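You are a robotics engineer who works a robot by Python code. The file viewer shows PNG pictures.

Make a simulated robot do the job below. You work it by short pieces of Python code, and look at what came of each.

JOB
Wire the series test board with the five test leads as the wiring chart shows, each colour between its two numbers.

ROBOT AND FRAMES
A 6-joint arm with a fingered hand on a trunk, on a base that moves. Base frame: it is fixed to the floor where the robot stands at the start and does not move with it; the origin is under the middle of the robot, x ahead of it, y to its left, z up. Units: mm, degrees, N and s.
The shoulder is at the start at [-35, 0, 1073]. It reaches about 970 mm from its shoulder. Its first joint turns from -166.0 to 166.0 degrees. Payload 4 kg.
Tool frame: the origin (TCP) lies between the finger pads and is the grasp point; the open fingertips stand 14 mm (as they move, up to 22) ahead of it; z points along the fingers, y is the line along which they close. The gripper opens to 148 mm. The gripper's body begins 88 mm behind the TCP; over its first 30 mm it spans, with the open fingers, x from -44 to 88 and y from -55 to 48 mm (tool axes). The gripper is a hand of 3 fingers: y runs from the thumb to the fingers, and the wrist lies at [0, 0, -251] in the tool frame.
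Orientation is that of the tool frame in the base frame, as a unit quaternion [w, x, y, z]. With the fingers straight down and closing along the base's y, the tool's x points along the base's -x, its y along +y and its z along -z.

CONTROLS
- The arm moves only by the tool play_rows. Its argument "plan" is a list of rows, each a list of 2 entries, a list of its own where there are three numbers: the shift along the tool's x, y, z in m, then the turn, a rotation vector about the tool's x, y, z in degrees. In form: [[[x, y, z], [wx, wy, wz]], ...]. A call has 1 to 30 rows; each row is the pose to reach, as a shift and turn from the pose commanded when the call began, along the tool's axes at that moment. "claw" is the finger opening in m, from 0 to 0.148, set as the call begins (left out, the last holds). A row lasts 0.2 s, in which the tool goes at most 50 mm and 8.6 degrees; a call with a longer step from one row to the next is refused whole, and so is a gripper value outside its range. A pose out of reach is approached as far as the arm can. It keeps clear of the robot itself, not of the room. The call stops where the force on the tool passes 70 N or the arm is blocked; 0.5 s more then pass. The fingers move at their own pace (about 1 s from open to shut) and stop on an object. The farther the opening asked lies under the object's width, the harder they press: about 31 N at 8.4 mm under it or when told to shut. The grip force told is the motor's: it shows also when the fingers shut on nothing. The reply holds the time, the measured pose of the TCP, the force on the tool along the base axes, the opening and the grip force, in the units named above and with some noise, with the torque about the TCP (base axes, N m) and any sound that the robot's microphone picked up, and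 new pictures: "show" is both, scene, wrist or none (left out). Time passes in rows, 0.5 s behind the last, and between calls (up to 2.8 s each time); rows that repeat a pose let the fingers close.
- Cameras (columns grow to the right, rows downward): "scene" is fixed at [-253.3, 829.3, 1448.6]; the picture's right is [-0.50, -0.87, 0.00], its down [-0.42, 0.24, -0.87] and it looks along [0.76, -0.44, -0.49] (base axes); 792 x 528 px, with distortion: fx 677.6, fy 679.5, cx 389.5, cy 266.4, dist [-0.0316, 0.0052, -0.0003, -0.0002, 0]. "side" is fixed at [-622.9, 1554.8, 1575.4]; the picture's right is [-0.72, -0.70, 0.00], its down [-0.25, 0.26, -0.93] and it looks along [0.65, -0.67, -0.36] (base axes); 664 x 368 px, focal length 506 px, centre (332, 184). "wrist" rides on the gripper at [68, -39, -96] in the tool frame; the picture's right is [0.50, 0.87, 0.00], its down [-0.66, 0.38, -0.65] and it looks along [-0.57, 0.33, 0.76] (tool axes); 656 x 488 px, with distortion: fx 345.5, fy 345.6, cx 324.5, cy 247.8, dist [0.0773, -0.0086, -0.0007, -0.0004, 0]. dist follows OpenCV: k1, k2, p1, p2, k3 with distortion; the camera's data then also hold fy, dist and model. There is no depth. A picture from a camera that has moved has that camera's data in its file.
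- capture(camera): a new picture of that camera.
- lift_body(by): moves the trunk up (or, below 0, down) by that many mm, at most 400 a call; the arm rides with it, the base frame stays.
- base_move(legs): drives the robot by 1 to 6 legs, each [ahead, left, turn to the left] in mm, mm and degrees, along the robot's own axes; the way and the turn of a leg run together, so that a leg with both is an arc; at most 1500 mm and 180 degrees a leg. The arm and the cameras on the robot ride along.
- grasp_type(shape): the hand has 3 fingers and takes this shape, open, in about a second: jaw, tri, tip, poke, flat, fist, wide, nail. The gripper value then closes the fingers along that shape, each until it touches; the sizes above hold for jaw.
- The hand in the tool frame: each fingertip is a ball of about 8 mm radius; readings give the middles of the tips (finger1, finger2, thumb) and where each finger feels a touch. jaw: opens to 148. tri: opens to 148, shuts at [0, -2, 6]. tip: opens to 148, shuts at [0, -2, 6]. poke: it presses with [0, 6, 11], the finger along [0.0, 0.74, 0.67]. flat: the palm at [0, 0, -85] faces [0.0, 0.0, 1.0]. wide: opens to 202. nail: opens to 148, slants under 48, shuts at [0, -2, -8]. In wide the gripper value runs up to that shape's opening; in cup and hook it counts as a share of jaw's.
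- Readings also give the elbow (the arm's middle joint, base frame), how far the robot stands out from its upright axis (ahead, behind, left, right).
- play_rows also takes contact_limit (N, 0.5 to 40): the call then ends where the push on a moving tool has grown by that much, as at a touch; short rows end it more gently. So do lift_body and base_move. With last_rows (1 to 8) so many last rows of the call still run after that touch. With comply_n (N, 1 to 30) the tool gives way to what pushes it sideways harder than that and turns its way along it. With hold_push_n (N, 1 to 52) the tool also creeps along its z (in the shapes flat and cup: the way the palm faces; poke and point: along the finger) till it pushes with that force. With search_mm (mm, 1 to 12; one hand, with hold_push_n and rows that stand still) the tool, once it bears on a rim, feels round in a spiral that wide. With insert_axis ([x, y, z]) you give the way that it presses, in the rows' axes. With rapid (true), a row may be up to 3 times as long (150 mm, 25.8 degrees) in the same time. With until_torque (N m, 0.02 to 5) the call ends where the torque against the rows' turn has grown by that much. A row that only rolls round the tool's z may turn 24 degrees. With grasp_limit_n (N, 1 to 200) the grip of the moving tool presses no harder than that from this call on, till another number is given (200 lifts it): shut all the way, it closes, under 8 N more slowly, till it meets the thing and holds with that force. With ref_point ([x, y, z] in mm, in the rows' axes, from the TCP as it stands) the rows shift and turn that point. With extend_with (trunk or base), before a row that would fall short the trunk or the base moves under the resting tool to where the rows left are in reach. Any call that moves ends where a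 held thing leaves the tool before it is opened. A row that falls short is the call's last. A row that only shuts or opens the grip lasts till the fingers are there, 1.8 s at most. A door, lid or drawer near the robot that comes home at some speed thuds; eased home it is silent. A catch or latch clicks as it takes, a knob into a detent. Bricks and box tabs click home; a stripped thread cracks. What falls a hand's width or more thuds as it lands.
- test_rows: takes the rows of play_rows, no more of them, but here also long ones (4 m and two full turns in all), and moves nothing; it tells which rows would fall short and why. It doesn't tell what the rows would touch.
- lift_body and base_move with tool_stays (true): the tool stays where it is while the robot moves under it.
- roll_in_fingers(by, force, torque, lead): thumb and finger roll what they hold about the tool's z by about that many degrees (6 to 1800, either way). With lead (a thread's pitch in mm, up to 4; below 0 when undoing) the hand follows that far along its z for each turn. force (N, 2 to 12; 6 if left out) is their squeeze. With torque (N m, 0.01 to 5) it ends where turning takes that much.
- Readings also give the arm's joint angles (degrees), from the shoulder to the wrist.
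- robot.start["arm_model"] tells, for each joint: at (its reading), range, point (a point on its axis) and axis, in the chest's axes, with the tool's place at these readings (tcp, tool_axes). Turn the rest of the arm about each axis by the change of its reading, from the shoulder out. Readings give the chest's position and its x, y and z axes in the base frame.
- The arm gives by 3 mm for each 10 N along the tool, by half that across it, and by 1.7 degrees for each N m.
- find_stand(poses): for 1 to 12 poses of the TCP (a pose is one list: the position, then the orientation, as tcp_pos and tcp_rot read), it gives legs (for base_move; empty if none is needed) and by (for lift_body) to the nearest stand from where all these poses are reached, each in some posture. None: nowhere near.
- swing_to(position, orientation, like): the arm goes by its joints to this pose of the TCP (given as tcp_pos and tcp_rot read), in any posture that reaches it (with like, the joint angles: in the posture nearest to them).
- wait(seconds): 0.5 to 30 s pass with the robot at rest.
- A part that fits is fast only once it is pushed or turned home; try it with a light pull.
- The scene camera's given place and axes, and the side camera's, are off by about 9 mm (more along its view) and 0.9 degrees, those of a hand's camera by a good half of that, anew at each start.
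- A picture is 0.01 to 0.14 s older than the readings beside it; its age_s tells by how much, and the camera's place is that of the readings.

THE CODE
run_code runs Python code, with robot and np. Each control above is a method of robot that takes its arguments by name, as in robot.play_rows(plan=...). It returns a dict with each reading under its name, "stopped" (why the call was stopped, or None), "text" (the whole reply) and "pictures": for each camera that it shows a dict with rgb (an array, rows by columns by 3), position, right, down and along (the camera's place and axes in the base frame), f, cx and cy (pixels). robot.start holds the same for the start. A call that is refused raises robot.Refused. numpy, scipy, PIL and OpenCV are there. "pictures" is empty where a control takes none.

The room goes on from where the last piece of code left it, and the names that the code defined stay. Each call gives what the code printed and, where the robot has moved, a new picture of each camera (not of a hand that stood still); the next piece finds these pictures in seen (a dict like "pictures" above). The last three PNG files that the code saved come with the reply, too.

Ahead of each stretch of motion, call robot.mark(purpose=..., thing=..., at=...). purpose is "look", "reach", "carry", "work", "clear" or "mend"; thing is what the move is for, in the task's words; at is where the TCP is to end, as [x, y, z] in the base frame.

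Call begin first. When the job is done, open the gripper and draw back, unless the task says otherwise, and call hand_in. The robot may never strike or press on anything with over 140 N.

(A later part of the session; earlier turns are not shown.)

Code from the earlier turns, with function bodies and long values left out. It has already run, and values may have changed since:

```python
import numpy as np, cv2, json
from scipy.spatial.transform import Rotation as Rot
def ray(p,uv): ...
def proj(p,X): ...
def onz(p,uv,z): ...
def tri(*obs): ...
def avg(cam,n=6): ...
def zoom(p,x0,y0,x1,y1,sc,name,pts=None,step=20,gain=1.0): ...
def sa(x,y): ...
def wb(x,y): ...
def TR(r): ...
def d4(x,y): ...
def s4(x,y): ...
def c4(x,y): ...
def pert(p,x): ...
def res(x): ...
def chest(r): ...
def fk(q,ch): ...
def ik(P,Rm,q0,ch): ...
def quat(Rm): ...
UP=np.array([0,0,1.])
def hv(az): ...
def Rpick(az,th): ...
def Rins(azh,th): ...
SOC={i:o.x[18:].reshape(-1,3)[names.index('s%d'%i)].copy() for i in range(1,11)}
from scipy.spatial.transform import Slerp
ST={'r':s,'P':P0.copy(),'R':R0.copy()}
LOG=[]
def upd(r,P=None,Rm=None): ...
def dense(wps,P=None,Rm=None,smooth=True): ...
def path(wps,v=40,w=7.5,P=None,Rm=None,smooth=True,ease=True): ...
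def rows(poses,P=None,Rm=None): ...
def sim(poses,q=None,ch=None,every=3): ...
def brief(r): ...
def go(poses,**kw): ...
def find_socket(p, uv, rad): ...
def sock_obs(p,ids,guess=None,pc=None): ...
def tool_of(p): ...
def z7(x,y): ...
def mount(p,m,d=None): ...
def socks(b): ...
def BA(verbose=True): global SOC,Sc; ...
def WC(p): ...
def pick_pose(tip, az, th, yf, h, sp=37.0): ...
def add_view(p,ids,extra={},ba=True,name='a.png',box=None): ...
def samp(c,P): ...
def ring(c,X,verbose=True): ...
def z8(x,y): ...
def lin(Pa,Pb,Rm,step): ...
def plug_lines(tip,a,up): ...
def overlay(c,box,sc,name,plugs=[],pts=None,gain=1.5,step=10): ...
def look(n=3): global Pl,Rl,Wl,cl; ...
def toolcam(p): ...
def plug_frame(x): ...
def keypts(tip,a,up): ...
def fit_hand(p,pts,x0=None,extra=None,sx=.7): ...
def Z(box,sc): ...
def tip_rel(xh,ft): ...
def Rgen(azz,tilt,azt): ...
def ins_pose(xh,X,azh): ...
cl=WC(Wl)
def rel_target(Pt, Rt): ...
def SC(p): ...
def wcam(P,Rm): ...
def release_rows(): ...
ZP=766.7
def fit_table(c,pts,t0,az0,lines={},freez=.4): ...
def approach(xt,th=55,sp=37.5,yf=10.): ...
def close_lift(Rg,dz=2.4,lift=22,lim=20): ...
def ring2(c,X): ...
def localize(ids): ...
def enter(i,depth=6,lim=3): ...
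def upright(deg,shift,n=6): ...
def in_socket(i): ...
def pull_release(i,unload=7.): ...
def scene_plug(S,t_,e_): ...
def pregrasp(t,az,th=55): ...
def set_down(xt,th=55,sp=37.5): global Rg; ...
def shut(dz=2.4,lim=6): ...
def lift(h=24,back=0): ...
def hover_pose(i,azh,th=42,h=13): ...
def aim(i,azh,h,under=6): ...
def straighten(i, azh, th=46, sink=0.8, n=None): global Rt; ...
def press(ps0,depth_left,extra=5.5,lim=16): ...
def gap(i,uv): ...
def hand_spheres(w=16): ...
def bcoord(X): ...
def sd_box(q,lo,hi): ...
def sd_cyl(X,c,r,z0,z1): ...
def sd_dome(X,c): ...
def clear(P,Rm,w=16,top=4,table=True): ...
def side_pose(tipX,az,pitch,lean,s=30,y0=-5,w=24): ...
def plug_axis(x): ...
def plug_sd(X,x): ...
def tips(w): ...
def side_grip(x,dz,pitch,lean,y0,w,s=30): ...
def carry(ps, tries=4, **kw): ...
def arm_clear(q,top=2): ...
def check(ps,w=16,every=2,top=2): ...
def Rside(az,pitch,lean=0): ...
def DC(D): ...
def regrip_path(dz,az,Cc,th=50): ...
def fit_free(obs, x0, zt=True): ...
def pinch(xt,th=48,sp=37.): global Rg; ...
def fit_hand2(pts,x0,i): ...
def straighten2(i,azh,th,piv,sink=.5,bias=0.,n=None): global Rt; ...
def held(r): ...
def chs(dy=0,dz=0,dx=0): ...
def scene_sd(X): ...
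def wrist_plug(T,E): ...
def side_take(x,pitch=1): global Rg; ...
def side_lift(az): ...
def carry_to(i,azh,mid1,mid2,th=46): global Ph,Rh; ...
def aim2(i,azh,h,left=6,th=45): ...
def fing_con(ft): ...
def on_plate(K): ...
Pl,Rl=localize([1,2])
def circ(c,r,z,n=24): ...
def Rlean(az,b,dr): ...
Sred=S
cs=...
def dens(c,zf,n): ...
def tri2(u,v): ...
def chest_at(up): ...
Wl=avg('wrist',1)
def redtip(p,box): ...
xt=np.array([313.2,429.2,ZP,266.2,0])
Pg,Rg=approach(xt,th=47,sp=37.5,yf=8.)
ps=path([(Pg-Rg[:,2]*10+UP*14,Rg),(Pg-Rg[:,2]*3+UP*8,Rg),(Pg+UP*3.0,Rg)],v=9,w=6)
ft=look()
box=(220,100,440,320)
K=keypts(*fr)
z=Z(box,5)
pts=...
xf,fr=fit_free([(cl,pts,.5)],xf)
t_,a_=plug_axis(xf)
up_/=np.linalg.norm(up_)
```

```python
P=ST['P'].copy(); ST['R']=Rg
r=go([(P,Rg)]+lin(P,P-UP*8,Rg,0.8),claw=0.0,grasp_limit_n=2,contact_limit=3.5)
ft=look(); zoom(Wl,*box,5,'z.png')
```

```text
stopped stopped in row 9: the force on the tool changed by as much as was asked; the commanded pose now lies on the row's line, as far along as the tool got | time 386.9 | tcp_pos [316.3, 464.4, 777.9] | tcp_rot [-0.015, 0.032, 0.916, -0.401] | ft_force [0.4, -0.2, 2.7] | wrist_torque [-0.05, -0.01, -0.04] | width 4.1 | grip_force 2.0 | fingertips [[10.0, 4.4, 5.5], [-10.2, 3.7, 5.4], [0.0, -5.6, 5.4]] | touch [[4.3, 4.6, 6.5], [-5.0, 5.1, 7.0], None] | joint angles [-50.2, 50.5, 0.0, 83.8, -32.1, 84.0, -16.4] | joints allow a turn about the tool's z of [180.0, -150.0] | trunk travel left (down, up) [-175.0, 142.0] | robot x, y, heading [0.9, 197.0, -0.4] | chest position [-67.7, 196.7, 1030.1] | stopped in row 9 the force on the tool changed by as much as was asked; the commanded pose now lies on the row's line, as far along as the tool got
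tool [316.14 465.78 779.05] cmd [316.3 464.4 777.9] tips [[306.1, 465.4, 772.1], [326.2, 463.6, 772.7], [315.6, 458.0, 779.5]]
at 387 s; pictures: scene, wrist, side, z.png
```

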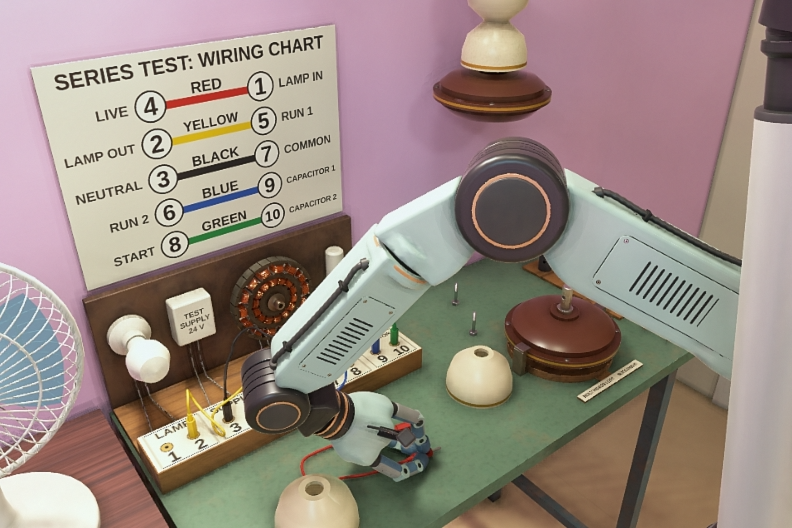

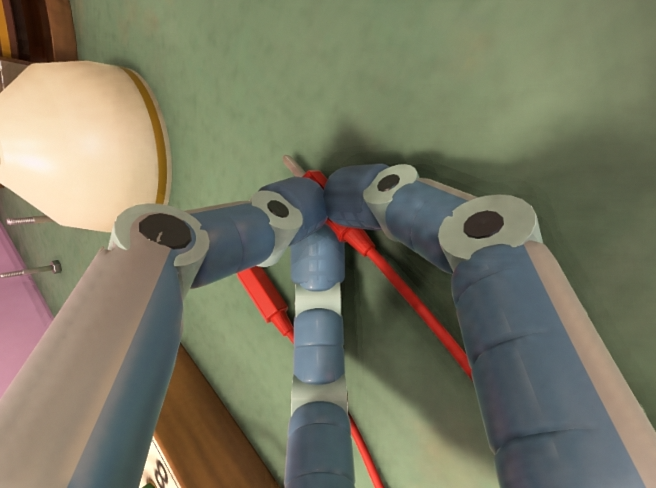

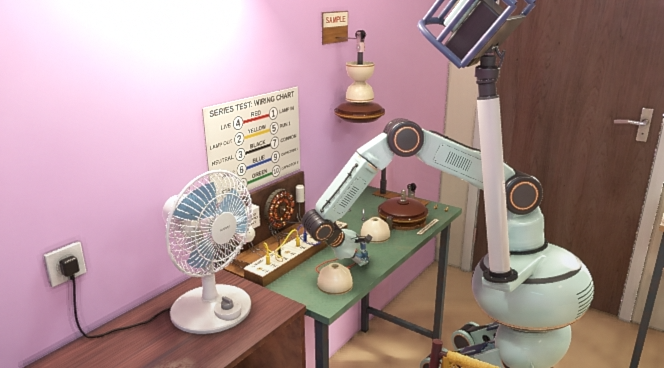

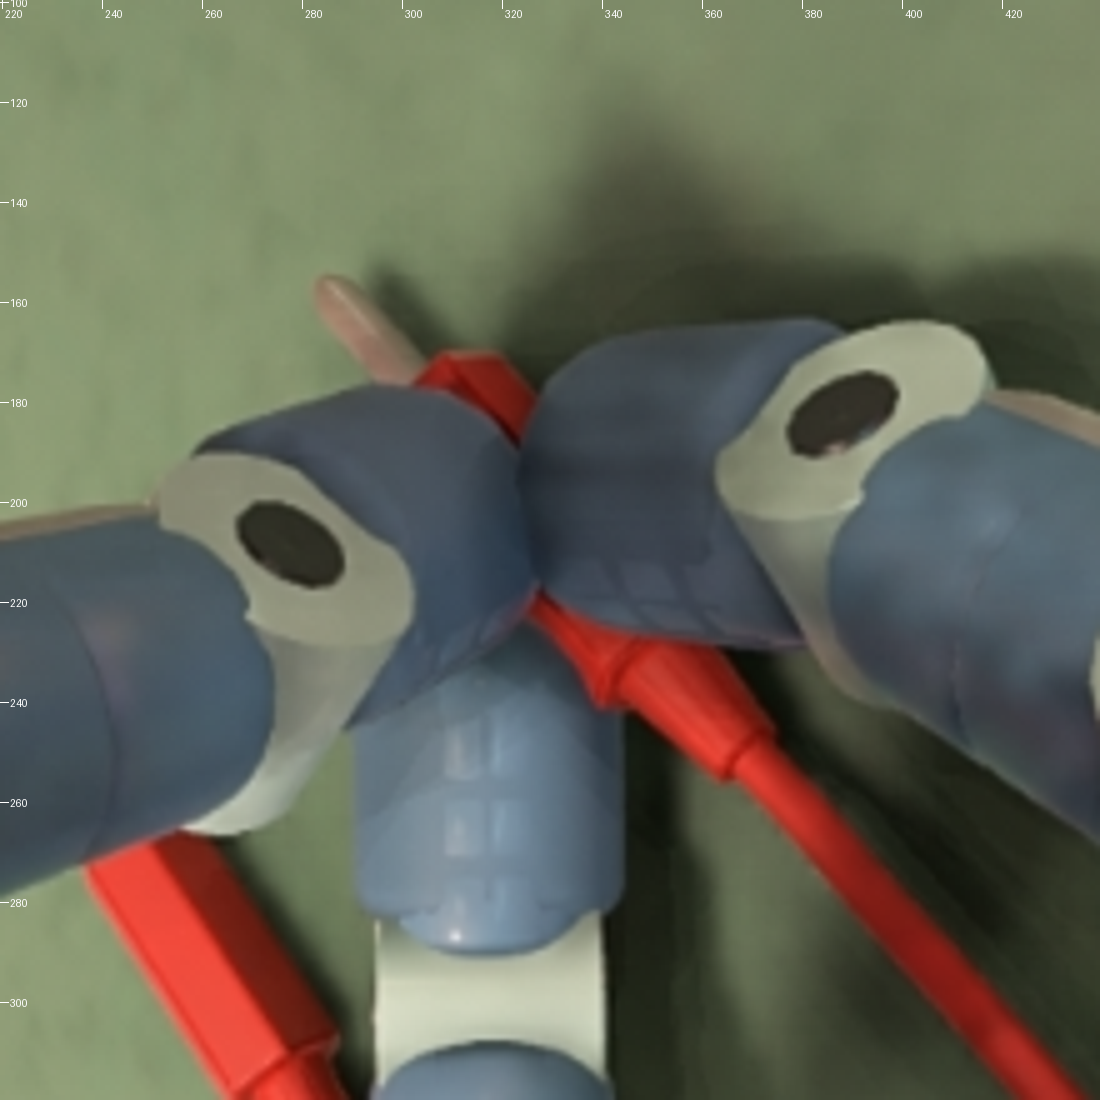

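```python
robot.mark(purpose='carry',thing='red lead, first plug',at=(ST['P']+UP*17).tolist())
r=shut(1.2)
r=lift(18)
print('held',held(r))
ft=look(); zoom(Wl,*box,5,'z.png')
```

```text
stopped None | time 388.0 | tcp_pos [317.0, 464.2, 777.5] | tcp_rot [-0.015, 0.032, 0.916, -0.401] | ft_force [-0.2, 0.4, 3.2] | mean force [-0.26, 0.4, 3.0] | wrist_torque [0.01, -0.02, 0.03] | width 5.3 | grip_force 5.6 | fingertips [[8.9, 3.2, 5.4], [-10.2, 3.7, 5.4], [-0.4, -5.2, 3.8]] | touch [[5.6, 4.0, 7.1], [-5.2, 4.0, 7.2], None] | joint angles [-50.2, 50.6, 0.0, 83.9, -32.1, 83.9, -16.4] | joints allow a turn about the tool's z of [180.0, -150.0] | trunk travel left (down, up) [-175.0, 142.0] | robot x, y, heading [0.9, 197.0, -0.4] | chest position [-67.7, 196.6, 1030.1]
stopped stopped in row 4: the held thing left the tool; the commanded pose is now the measured one | time 389.2 | tcp_pos [316.7, 464.6, 781.6] | tcp_rot [-0.015, 0.032, 0.916, -0.401] | ft_force [0.7, 0.0, 0.0] | wrist_torque [0.03, 0.0, 0.0] | width 3.3 | grip_force 4.9 | fingertips [[10.2, 4.2, 5.1], [-9.7, 4.9, 5.5], [-0.1, -4.7, 4.7]] | touch [[4.6, 5.8, 8.2], [-5.1, 5.2, 8.2], None] | joint angles [-50.2, 50.1, 0.0, 84.1, -32.1, 84.1, -16.5] | joints allow a turn about the tool's z of [180.0, -150.0] | trunk travel left (down, up) [-175.0, 142.0] | robot x, y, heading [0.9, 197.0, -0.4] | chest position [-67.6, 196.7, 1030.1] | stopped in row 4 the held thing left the tool; the commanded pose is now the measured one
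held True
tool [316.2  464.11 781.59] cmd [316.7 464.6 781.6] tips [[306.0, 463.9, 775.1], [325.8, 462.7, 774.2], [315.8, 457.5, 781.9]]
at 390 s; pictures: scene, wrist, side, z.png
```

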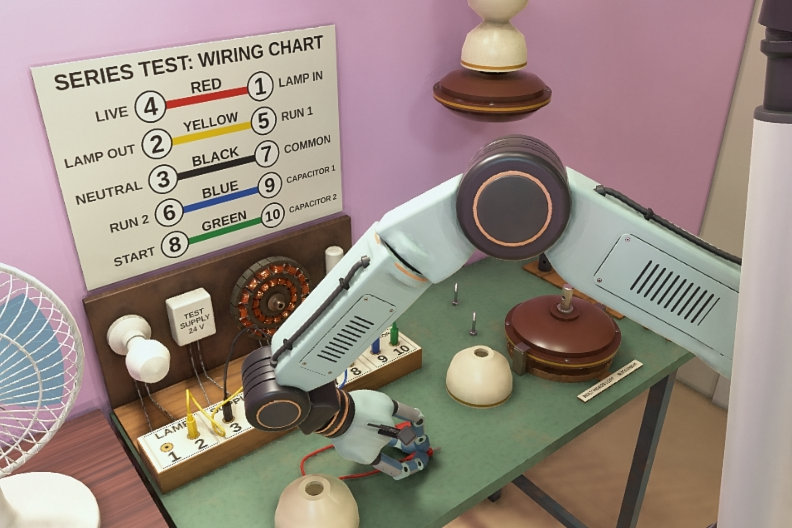

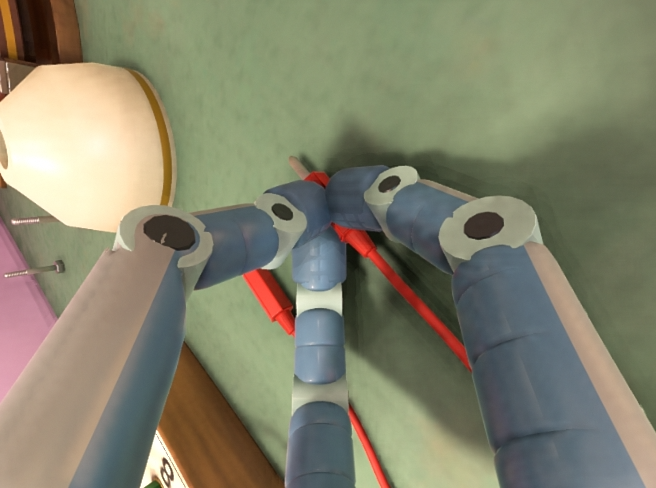

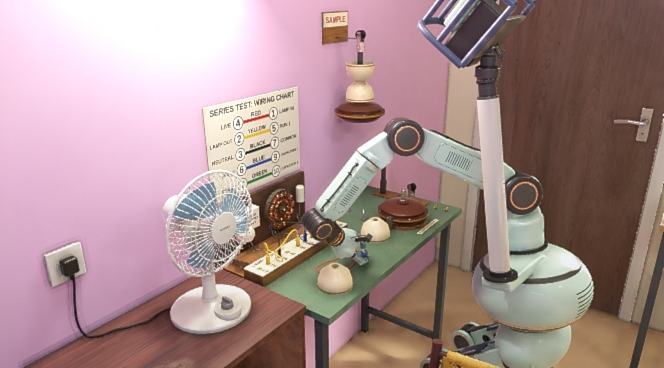

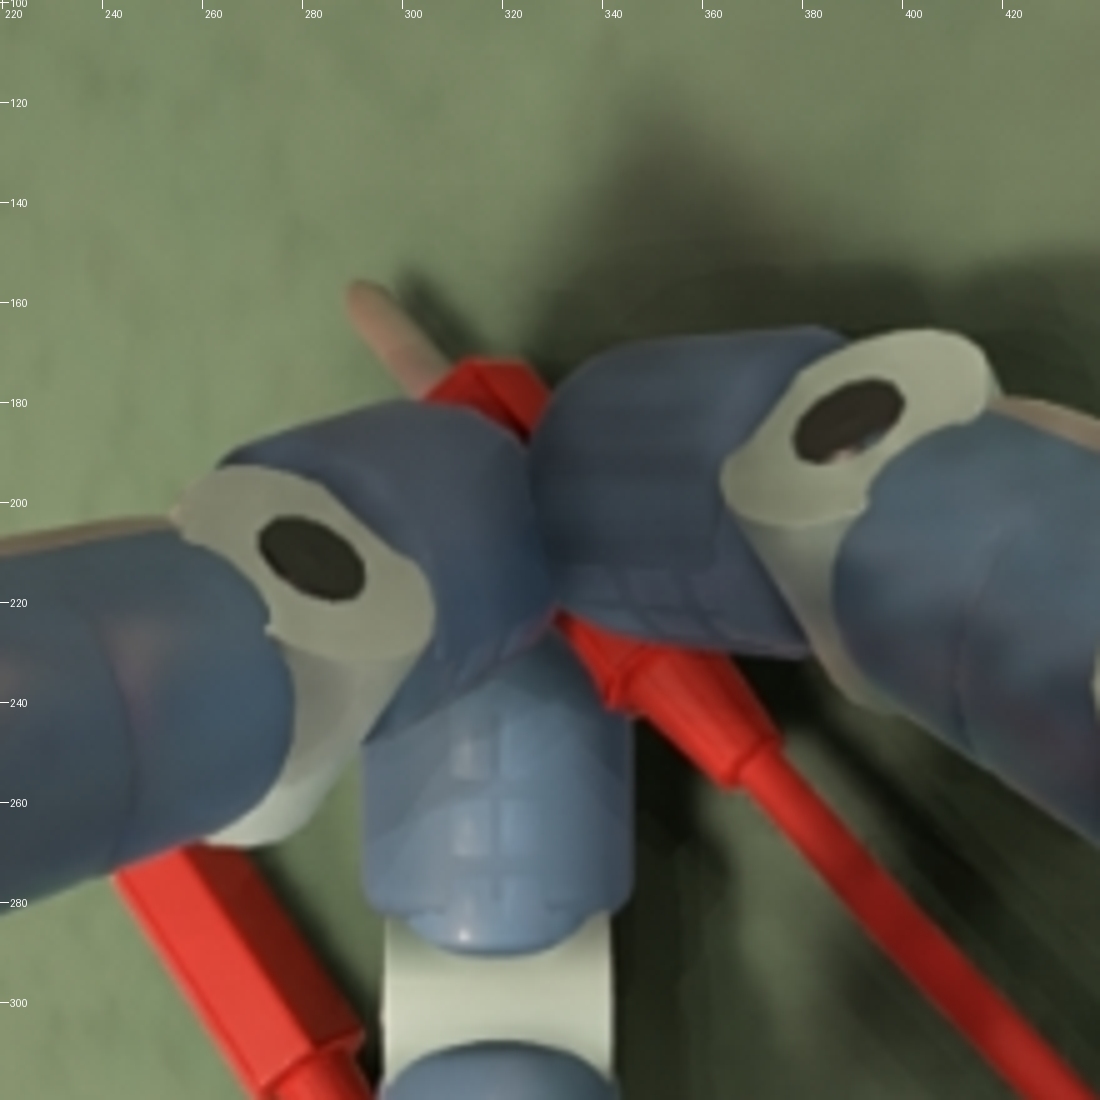

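```python
ST['R']=Rg; P0=ST['P'].copy(); azh=200
Ph,Rh=hover_pose(4,azh,th=46,h=12); Ph=Ph+hv(azh)*30
sl=Slerp([0,1],Rot.from_matrix(np.array([Rg,Rh])))
wps=[(P0+[0,2,22],sl(.06).as_matrix()),(np.array([350,515,850.]),sl(.42).as_matrix()),(np.array([405,596,862.]),sl(.85).as_matrix()),(Ph,Rh)]
ps=[(P0+UP*1.5,Rg)]+path(wps,v=20,w=6)
o=check(ps,w=6,top=3,every=2); print(len(ps),robot.test_rows(plan=rows(ps))['text'])
for az_ in (190,200,210):
    Pf,Rf=hover_pose(4,az_,th=45,h=-16.4); print(az_,Pf.round(),clear(Pf,Rf,w=6,top=5))
```

```text
0 [317. 465. 783.] [-50.  50.  84. -32.  84. -17.] dq0 [(23.8, 'dome2', 'palm'), (90.0, 'plate', 'f2'), (112.2, 'dome1', 'th')] [(75, 'dome2', 'fore')] 
2 [317. 467. 801.] [-50.  45.  87. -31.  81. -13.] dq3 [(42.1, 'dome2', 'palm'), (90.2, 'plate', 'f2'), (115.8, 'dome1', 'th')] [(106, 'dome2', 'fore')] 
4 [326. 480. 817.] [-50.  40.  90. -29.  75.  -8.] dq3 [(50.4, 'dome2', 'f1'), (87.8, 'plate', 'f2'), (111.7, 'plug6', 'f2')] [(143, 'dome2', 'fore')] 
6 [336. 494. 830.] [-49.  35.  93. -28.  68.  -2.] dq4 [(52.7, 'dome2', 'f1'), (91.8, 'plate', 'f2'), (105.3, 'plug6', 'f2')] [(175, 'dome2', 'fore')] 
8 [345. 508. 843.] [-49.  31.  96. -28.  60.   5.] dq4 [(59.1, 'dome2', 'f1'), (97.6, 'plate', 'f2'), (103.2, 'plug6', 'f2')] [(200, 'dome2', 'fore')] 
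10 [357. 525. 851.] [-48.  28.  99. -29.  52.  13.] dq4 [(65.7, 'dome2', 'f1'), (92.7, 'plate', 'f2'), (101.2, 'plug6', 'f2')] [(215, 'dome2', 'fore')] 
12 [370. 545. 854.] [-49.  26. 102. -33.  43.  24.] dq6 [(70.2, 'dome2', 'f1'), (81.1, 'plate', 'f2'), (94.4, 'plug6', 'f2')] [(219, 'dome2', 'fore')] 
14 [384. 564. 857.] [-49.  25. 105. -41.  35.  38.] dq8 [(70.9, 'plate', 'f2'), (76.2, 'dome2', 'f1'), (84.9, 'plug5', 'f2')] [(215, 'dome2', 'fore')] 
16 [397. 584. 860.] [-50.  25. 108. -56.  28.  60.] dq12 [(63.0, 'plate', 'f2'), (69.4, 'plug5', 'f2'), (72.2, 'dome2', 'cam')] [(206, 'dome2', 'fore')] 
18 [415. 604. 858.] [-50.  27. 109. -80.  25.  92.] dq17 [(51.1, 'plate', 'th'), (52.6, 'plug5', 'f2'), (62.8, 'dome2', 'cam')] [(186, 'dome2', 'fore')] 
20 [436. 621. 850.] [ -50.   30.  108. -103.   27.  120.] dq12 [(30.7, 'plate', 'th'), (37.0, 'plug5', 'f2'), (44.3, 'plug3', 'f1')] [(157, 'dome2', 'fore')] 
21 [441. 625. 848.] [ -50.   31.  108. -107.   28.  125.] dq5 [(27.6, 'plate', 'th'), (34.8, 'plug5', 'f2'), (38.7, 'plug3', 'f1')] [(151, 'dome2', 'fore')] 
22 every row is in reach
fingertips at the last pose, as now bent (base frame): [[443.0, 636.0, 847.0], [450.0, 617.0, 847.0], [440.0, 624.0, 842.0]]
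190 [468. 637. 820.] [(-2.0, 'plate', 'th'), (8.1, 'plug3', 'f1'), (15.9, 'plug5', 'f2'), (42.7, 'base', 'f2'), (45.5, 'plug6', 'f2')]
200 [469. 635. 820.] [(-2.0, 'plate', 'th'), (10.1, 'plug5', 'f2'), (11.8, 'plug3', 'f1'), (39.4, 'plug6', 'f2'), (41.2, 'base', 'f2')]
210 [470. 633. 820.] [(-2.0, 'plate', 'th'), (5.6, 'plug5', 'f2'), (15.2, 'plug3', 'f1'), (35.1, 'plug6', 'f2'), (39.5, 'base', 'f2')]
at 390 s; pictures: scene, wrist, side
```

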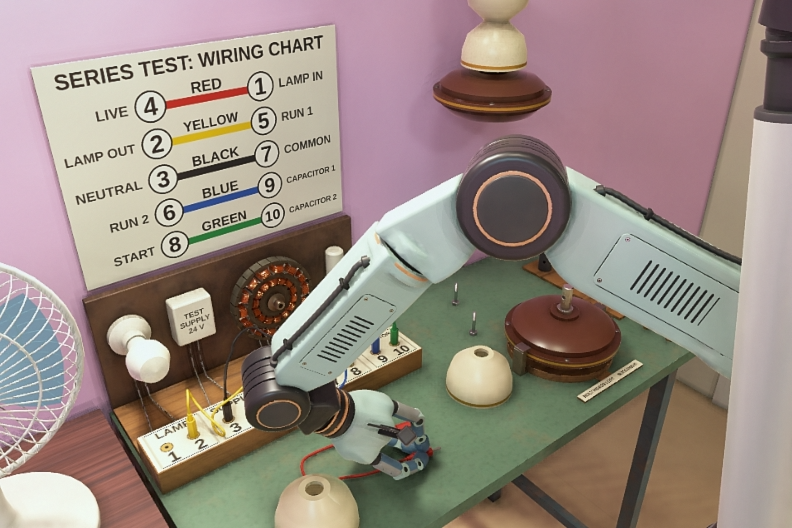

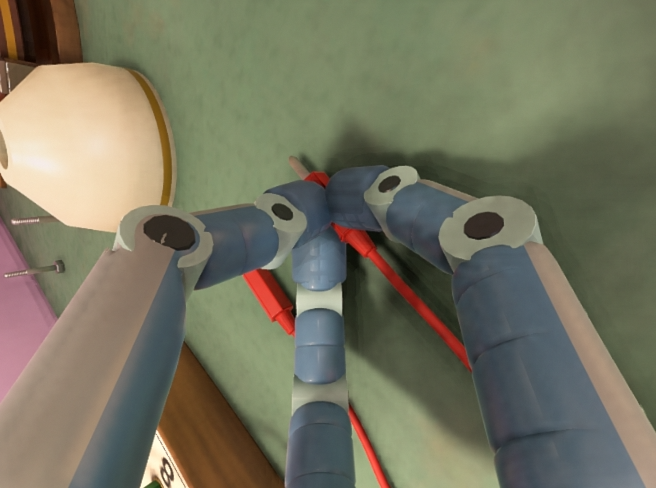

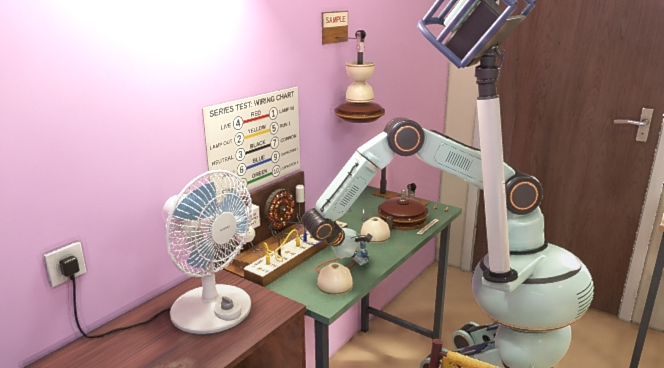

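```python
azh=198
Ph,Rh=hover_pose(4,azh,th=46,h=12); Ph=Ph+hv(azh)*30
sl=Slerp([0,1],Rot.from_matrix(np.array([Rg,Rh])))
wps=[(P0+[0,2,22],sl(.06).as_matrix()),(np.array([350,515,850.]),sl(.42).as_matrix()),(np.array([405,596,862.]),sl(.85).as_matrix()),(Ph,Rh)]
ps=[(P0+UP*1.5,Rg)]+path(wps,v=20,w=5.5)
robot.mark(purpose='carry',thing='red plug to socket 4',at=Ph.tolist())
r=go(ps[:4])
if held(r) and not r['stopped']:
    r=go(ps[4:])
ft=look(); box=(200,60,460,320); zoom(Wl,*box,4,'z.png')
```

```text
stopped None | time 390.9 | tcp_pos [318.9, 471.2, 809.4] | tcp_rot [0.012, 0.097, 0.937, -0.335] | ft_force [-0.6, -0.3, -0.9] | wrist_torque [0.01, -0.02, 0.03] | width 3.7 | grip_force 6.3 | fingertips [[9.8, 3.4, 4.7], [-9.5, 3.9, 5.2], [0.3, -3.8, 5.3]] | touch [[4.9, 4.4, 8.3], [-4.9, 5.6, 9.9], None] | joint angles [-49.7, 42.8, 0.0, 88.7, -29.8, 78.4, -10.7] | joints allow a turn about the tool's z of [180.0, -160.0] | trunk travel left (down, up) [-175.0, 142.0] | robot x, y, heading [0.9, 197.0, -0.4] | chest position [-67.8, 196.5, 1030.1]
stopped None | time 395.0 | tcp_pos [439.8, 626.2, 847.8] | tcp_rot [0.218, 0.546, 0.75, 0.303] | ft_force [0.0, 0.8, -0.8] | wrist_torque [-0.01, 0.04, -0.01] | width 3.7 | grip_force 6.4 | fingertips [[9.2, 4.4, 5.2], [-9.5, 3.9, 5.2], [0.3, -3.8, 5.3]] | touch [[4.5, 4.3, 8.0], [-5.4, 3.6, 8.0], None] | joint angles [-50.8, 31.7, 0.0, 107.4, -104.0, 28.9, 124.5] | joints allow a turn about the tool's z of [40.0, -290.0] | trunk travel left (down, up) [-175.0, 142.0] | robot x, y, heading [0.9, 197.0, -0.4] | chest position [-67.6, 196.8, 1030.1]
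tool [438.55 626.64 848.23] cmd [440.06 626.07 848.24] tips [[442.2, 637.5, 847.6], [447.6, 619.6, 847.1], [439.3, 627.2, 841.8]]
at 395 s; pictures: scene, wrist, side, z.png
```

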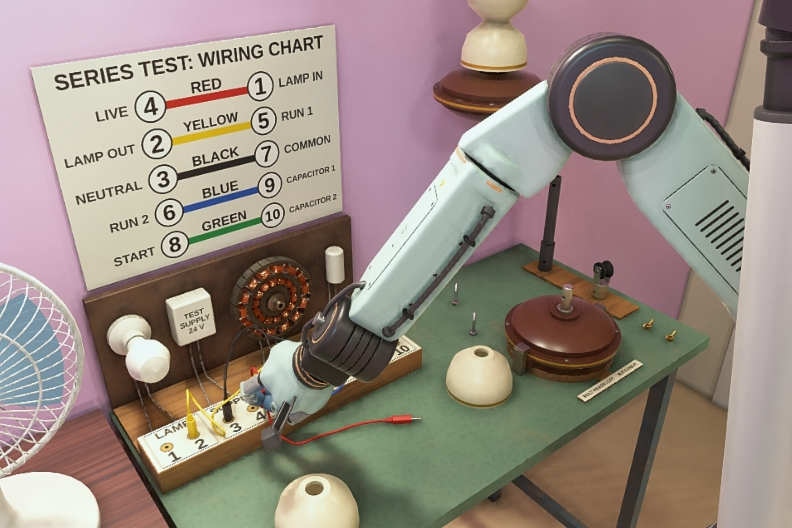

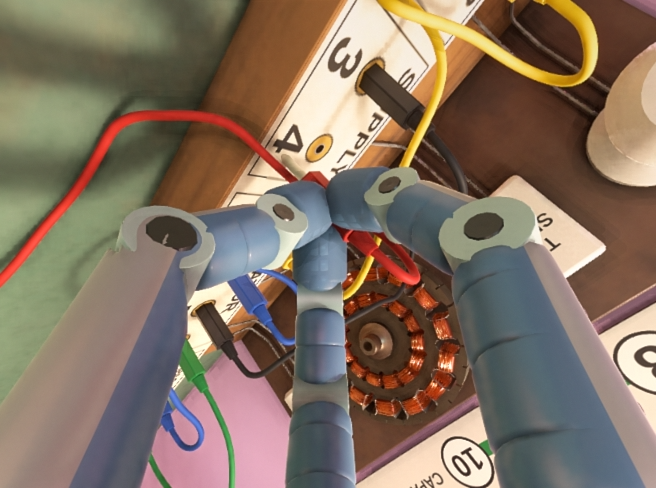

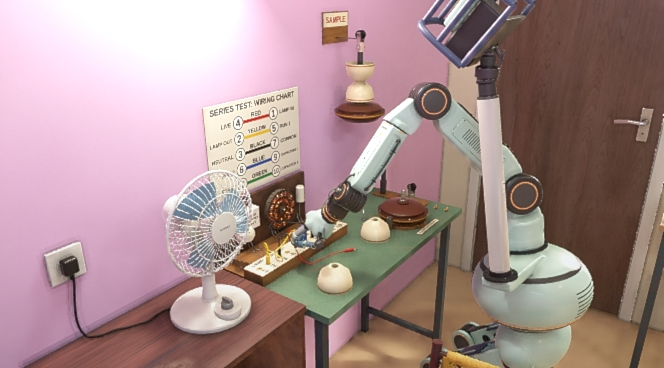

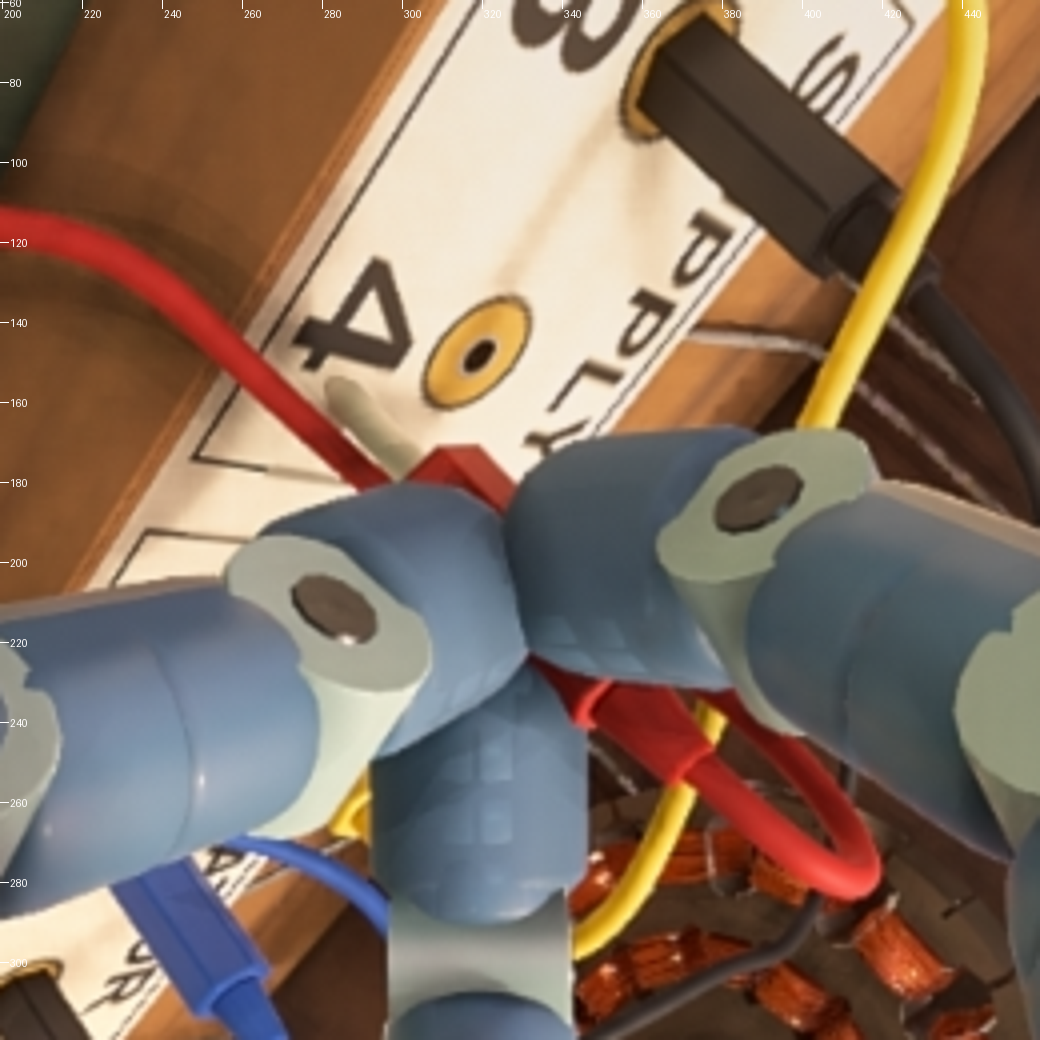

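```python
S=avg('scene',3); D=avg('side',4)
zoom(S,220,360,430,470,5,'s.png',step=10); zoom(D,265,215,365,275,11,'d.png',step=10)
z=Z(box,4)
pts={'T':z(339,392),'F1':z(440,447),'F2':z(478,446),'E':z(692,765),'Bm':z(578,725),'B0':z(588,690)}
xh=fit_hand(Wl,pts,np.array([-.3,8,9.5,45,0,0.]),extra=fing_con(r['fingertips']))
Pl0=Pl.copy(); Pl,Rl=localize([4]); tip,a,up=plug_frame(xh); print('tip',Pl+Rl@tip,'rel',Pl+Rl@tip-SOC[4],'axis',Rl@a)
K=keypts(*plug_frame(xh)); zoom(Wl,*box,4,'z.png',pts=proj(toolcam(Wl),np.array([K[k] for k in K])))
```

```text
x [-0.62  8.55 11.21 40.93  0.21  3.67] sd [0.36 0.26 0.61 0.76 0.52 1.77] tip [ -0.75 -18.65  34.8 ] res [-0.2  0.4  1.  -0.4  0.5 -0.6  1.9 -2.3 -2.9  1.4 -0.2  1.4 -0.5  0.1  0.5  0.1]
4 d [ 1.08 -1.68] r 8.53 n 66; 
shift [-0.66  1.57 -0.2   0.    0.02  0.02  8.53] sd [0.88 0.39 0.65]
tip [448.18 630.99 809.98] rel [-32.86  -8.4    8.91] axis [-0.09 -0.03 -1.  ]
at 395 s; pictures: s.png, d.png, z.png
```

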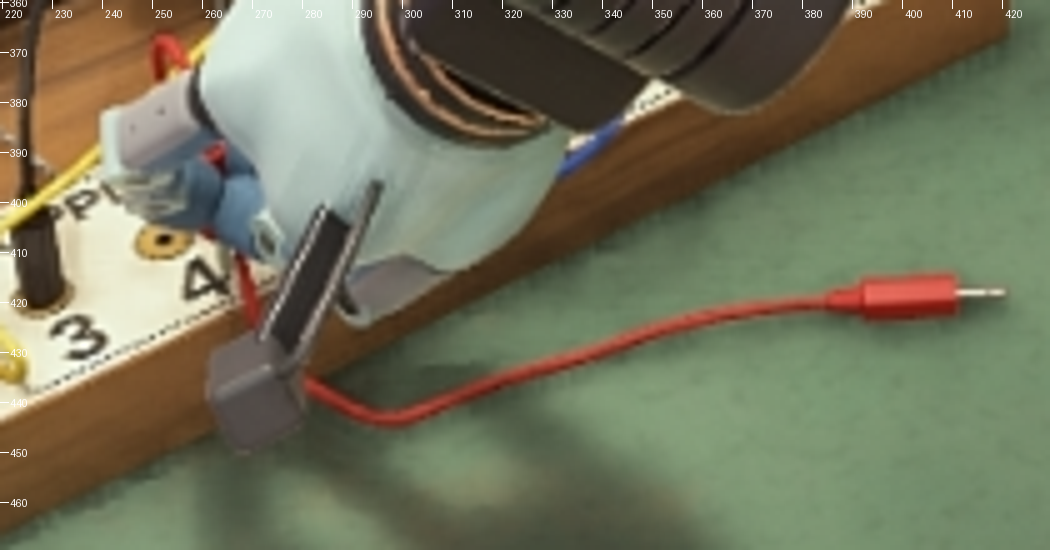

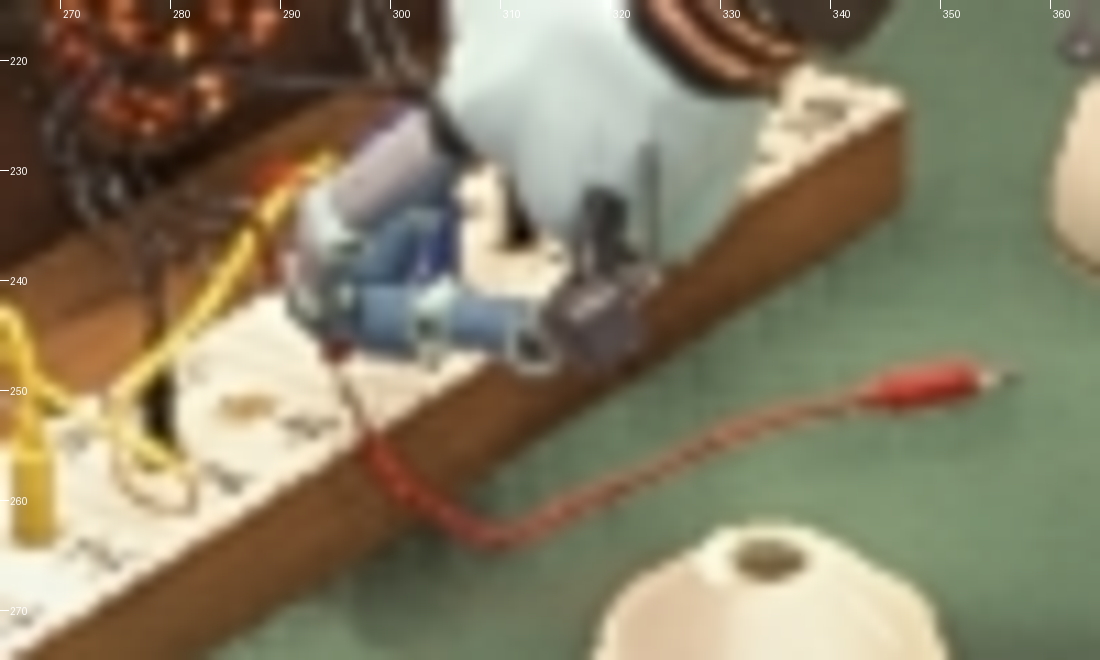

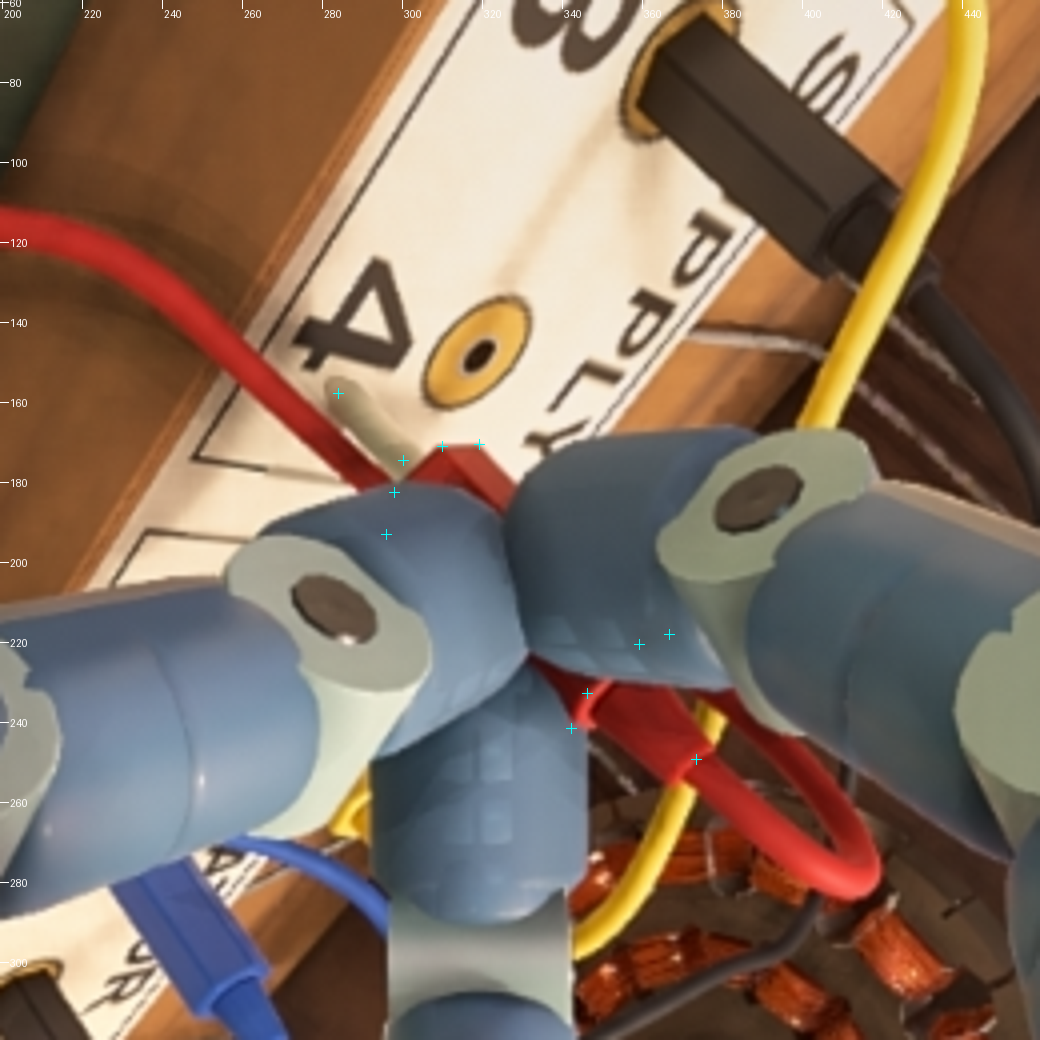

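```python
cW=wcam(Pl,Rl); cS=SC(S); cD=DC(D)
def tri3(c1,u,c2,v):
    o1,d1=ray(c1,u);o2,d2=ray(c2,v); t=np.linalg.lstsq(np.c_[d1,-d2],o2-o1,rcond=None)[0]; p1=o1+d1*t[0];p2=o2+d2*t[1]; return p1,np.linalg.norm(p1-p2)
def match(cwp,c2,pts2):
    B=dens(pts2,lambda x,y:np.array([x,y],float),150)
    for u in cwp:
        p,e=min((tri3(cW,np.array(u,float),c2,b) for b in B),key=lambda t:t[1]); print(u,p.round(),round(e,1))
zs=Z((220,360),5); zd=Z((265,215),11)
rw=[(293,179),(280,165),(262,148),(245,132),(225,120),(200,115),(150,116),(120,122),(100,150),(70,195)]
print('red side'); match(rw,cD,[zd(*p) for p in[(330,350),(345,390),(372,440),(405,490),(450,525),(495,538),(560,515),(640,478),(740,430)]])
print('red scene'); match(rw,cS,[zs(*p) for p in[(232,220),(240,255),(253,320),(280,360),(305,382),(350,410),(390,420),(450,400),(560,362)]])
print('loop',tri3(cW,(415,278),cS,zs(165,40)),tri3(cW,(415,278),cD,zd(272,165)))
yw=[(437,40),(441,70),(434,105),(420,135),(404,165),(376,240),(368,265),(358,285),(345,296)]
print('yellow'); zs0=Z((130,300),4); cS0=SC(Sred); match(yw,cS0,[zs0(*p) for p in cs[:13]])
```

```text
red side
(293, 179) [456. 626. 817.] 0.3
(280, 165) [450. 627. 811.] 0.3
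(262, 148) [443. 628. 805.] 0.4
(245, 132) [436. 629. 800.] 0.3
(225, 120) [432. 627. 793.] 0.3
(200, 115) [430. 621. 783.] 0.4
(150, 116) [425. 607. 768.] 0.4
(120, 122) [419. 598. 764.] 0.2
(100, 150) [421. 581. 760.] 0.4
(70, 195) [420. 556. 761.] 0.1
red scene
(293, 179) [398. 642. 852.] 0.0
(280, 165) [401. 640. 845.] 0.0
(262, 148) [391. 643. 846.] 0.0
(245, 132) [-1714.  1247.  2721.] 0.0
(225, 120) [369. 647. 856.] 1.1
(200, 115) [390. 637. 828.] 0.3
(150, 116) [341. 654. 880.] 0.1
(120, 122) [419. 598. 764.] 0.0
(100, 150) [335. 656. 888.] 0.2
(70, 195) [333. 657. 891.] 0.1
loop (array([467.68, 633.82, 879.47]), np.float64(1.1761252114776404)) (array([472.2 , 632.97, 879.01]), np.float64(0.5242922209796648))
yellow
(437, 40) [467. 700. 819.] 0.2
(441, 70) [472. 695. 826.] 0.1
(434, 105) [470. 684. 835.] 0.3
(420, 135) [468. 673. 840.] 0.3
(404, 165) [471. 661. 843.] 0.1
(376, 240) [483. 630. 854.] 0.3
(368, 265) [486. 618. 859.] 0.4
(358, 285) [488. 607. 862.] 0.1
(345, 296) [490. 598. 861.] 0.3
at 395 s; pictures: none, as the robot has not moved
```

```python
azh=191
ST['P'],ST['R']=Pl.copy(),Rl
Pt,Rt_=aim2(4,azh,4.5,left=3)
sl=Slerp([0,1],Rot.from_matrix(np.array([Rl,Rt_])))
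wps=[]
for T_,f_ in(((454,641,809),.45),((470,644,807),.85)):
    Rm=sl(f_).as_matrix(); wps.append((np.array(T_)-Rm@tip,Rm))
ps=path(wps+[(Pt,Rt_)],v=7,w=3)
o=check(ps,w=4,top=4,every=2)
robot.mark(purpose='carry',thing='red plug to socket 4',at=Pt.tolist())
r=go(ps)
ft=look(); zoom(Wl,*box,4,'z.png')
```

```text
0 [439. 630. 848.] [ -51.   32.  107. -103.   30.  124.] dq1 [(27.9, 'plate', 'th'), (36.0, 'plug3', 'f1'), (39.9, 'plug5', 'f2'), (56.4, 'dome2', 'cam')] [(148, 'dome2', 'fore')] 
2 [445. 639. 847.] [-52.  34. 104. -99.  32. 123.] dq2 [(25.4, 'plug3', 'f1'), (25.7, 'plate', 'th'), (40.7, 'plug5', 'f2'), (60.6, 'dome2', 'th')] [(142, 'dome2', 'fore')] 
4 [457. 642. 845.] [-52.  36. 101. -97.  34. 123.] dq1 [(15.5, 'plug3', 'f1'), (23.9, 'plate', 'th'), (34.6, 'plug5', 'f2'), (57.6, 'plug2', 'f1')] [(137, 'dome2', 'fore')] 
6 [467. 639. 843.] [-52.  37. 100. -97.  34. 122.] dq0 [(13.2, 'plug3', 'f1'), (22.5, 'plate', 'th'), (26.3, 'plug5', 'f2'), (57.2, 'plug2', 'f1')] [(135, 'dome2', 'fore')] 
7 [469. 638. 843.] [-51.  37. 100. -97.  34. 122.] dq0 [(13.2, 'plug3', 'f1'), (22.2, 'plate', 'th'), (24.7, 'plug5', 'f2'), (56.0, 'plug6', 'f2')] [(134, 'dome2', 'fore')] 
stopped None | time 396.9 | tcp_pos [469.8, 635.0, 843.5] | tcp_rot [0.251, 0.583, 0.712, 0.3] | ft_force [-0.7, 0.1, -0.3] | wrist_torque [0.04, 0.02, 0.0] | width 3.0 | grip_force 6.1 | fingertips [[8.9, 4.0, 4.7], [-9.5, 3.9, 5.2], [0.3, -3.8, 5.3]] | touch [None, [-5.2, 4.2, 8.5], None] | joint angles [-51.1, 36.5, 0.0, 99.9, -97.6, 34.1, 122.3] | joints allow a turn about the tool's z of [50.0, -290.0] | trunk travel left (down, up) [-175.0, 142.0] | robot x, y, heading [0.9, 197.0, -0.4] | chest position [-67.7, 196.8, 1030.1]
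tool [469.19 637.26 842.33] cmd [469.01 637.77 843.15] tips [[473.5, 647.2, 841.9], [477.4, 629.2, 841.6], [470.3, 637.8, 835.9]]
at 397 s; pictures: scene, wrist, side, z.png
```

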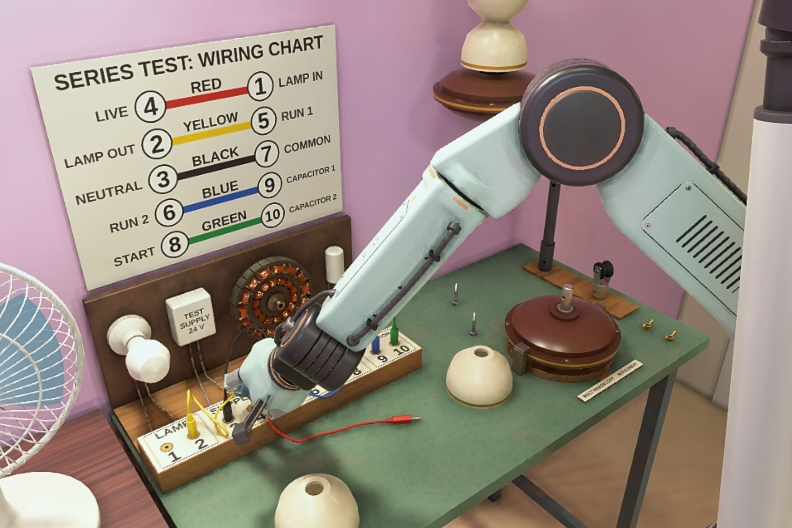

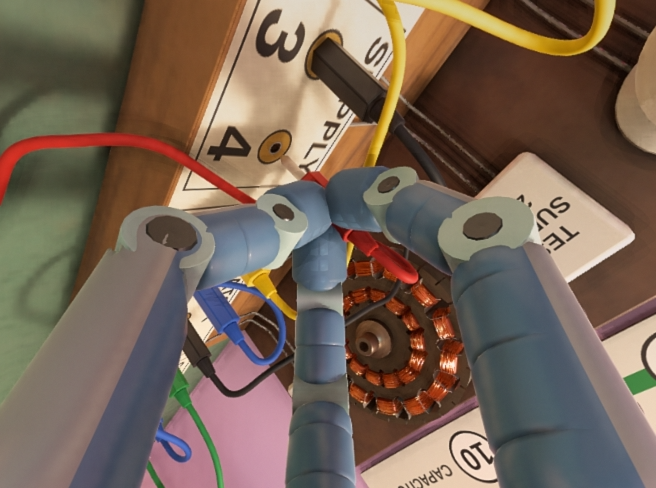

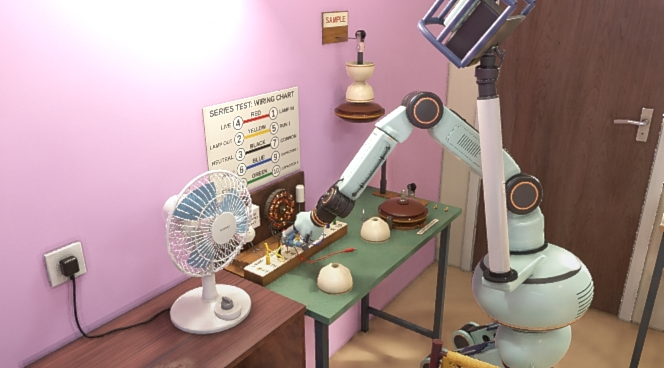

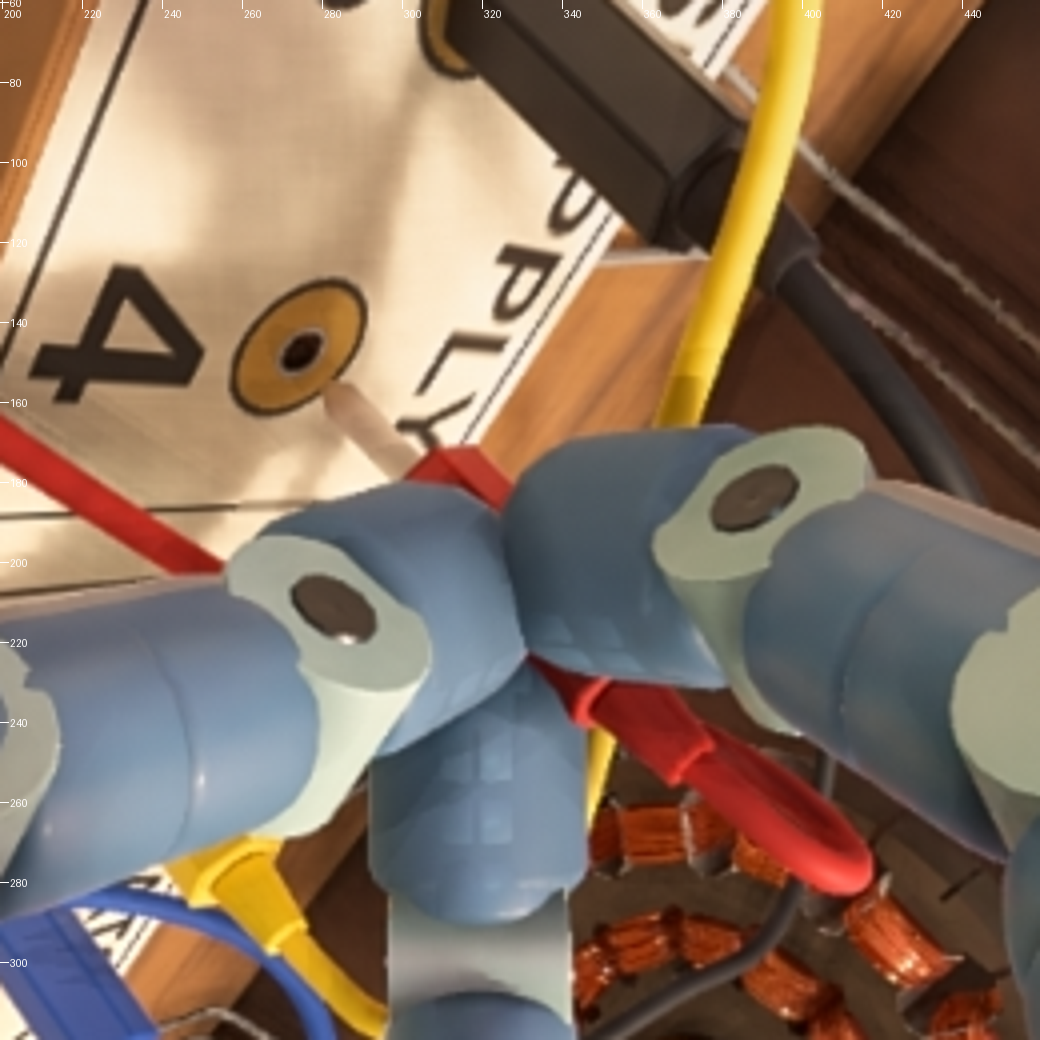

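```python
zoom(Wl,250,115,400,275,7,'z.png',gain=1.3)
z=Z(box,4)
pts={'T':z(337,396),'F1':z(438,449),'F2':z(477,448),'E':z(693,763),'Bm':z(578,725)}
xh=fit_hand(Wl,pts,xh,extra=fing_con(r['fingertips']))
Pl,Rl=localize([4]); tip,a,up=plug_frame(xh); print('tip',Pl+Rl@tip,'rel',Pl+Rl@tip-SOC[4],'axis',Rl@a)
K=keypts(*plug_frame(xh)); zoom(Wl,250,115,400,275,7,'z.png',gain=1.3,pts=proj(toolcam(Wl),np.array([K[k] for k in K])))
cW=wcam(Pl,Rl); print(proj(cW,SOC[4]),proj(cW,SOC[4]+UP*4))
for zz in(805,815,825): print(onz(cW,z(210,565),zz))
```

```text
x [-0.77  8.64 11.29 40.84  0.58  0.68] sd [0.37 0.28 0.61 0.92 0.6  2.31] tip [ -1.13 -18.59  34.82] res [ 0.2  0.1  0.4  0.3  0.1 -1.1  1.7 -1.5 -2.4  2.  -0.7  0.2  0.1  0.3]
4 d [-1.2 -0.1] r 8.41 n 69; 
shift [-0.17  0.59  0.96 -0.01 -0.    0.01  8.53] sd [0.72 0.39 0.61]
tip [481.22 638.92 805.75] rel [ 0.17 -0.46  4.68] axis [-0.05 -0.03 -1.  ]
[274.57 147.09] [280.4  153.57]
[483.84 613.71 805.  ]
[468.89 622.23 815.  ]
[453.94 630.75 825.  ]
at 397 s; pictures: z.png
```

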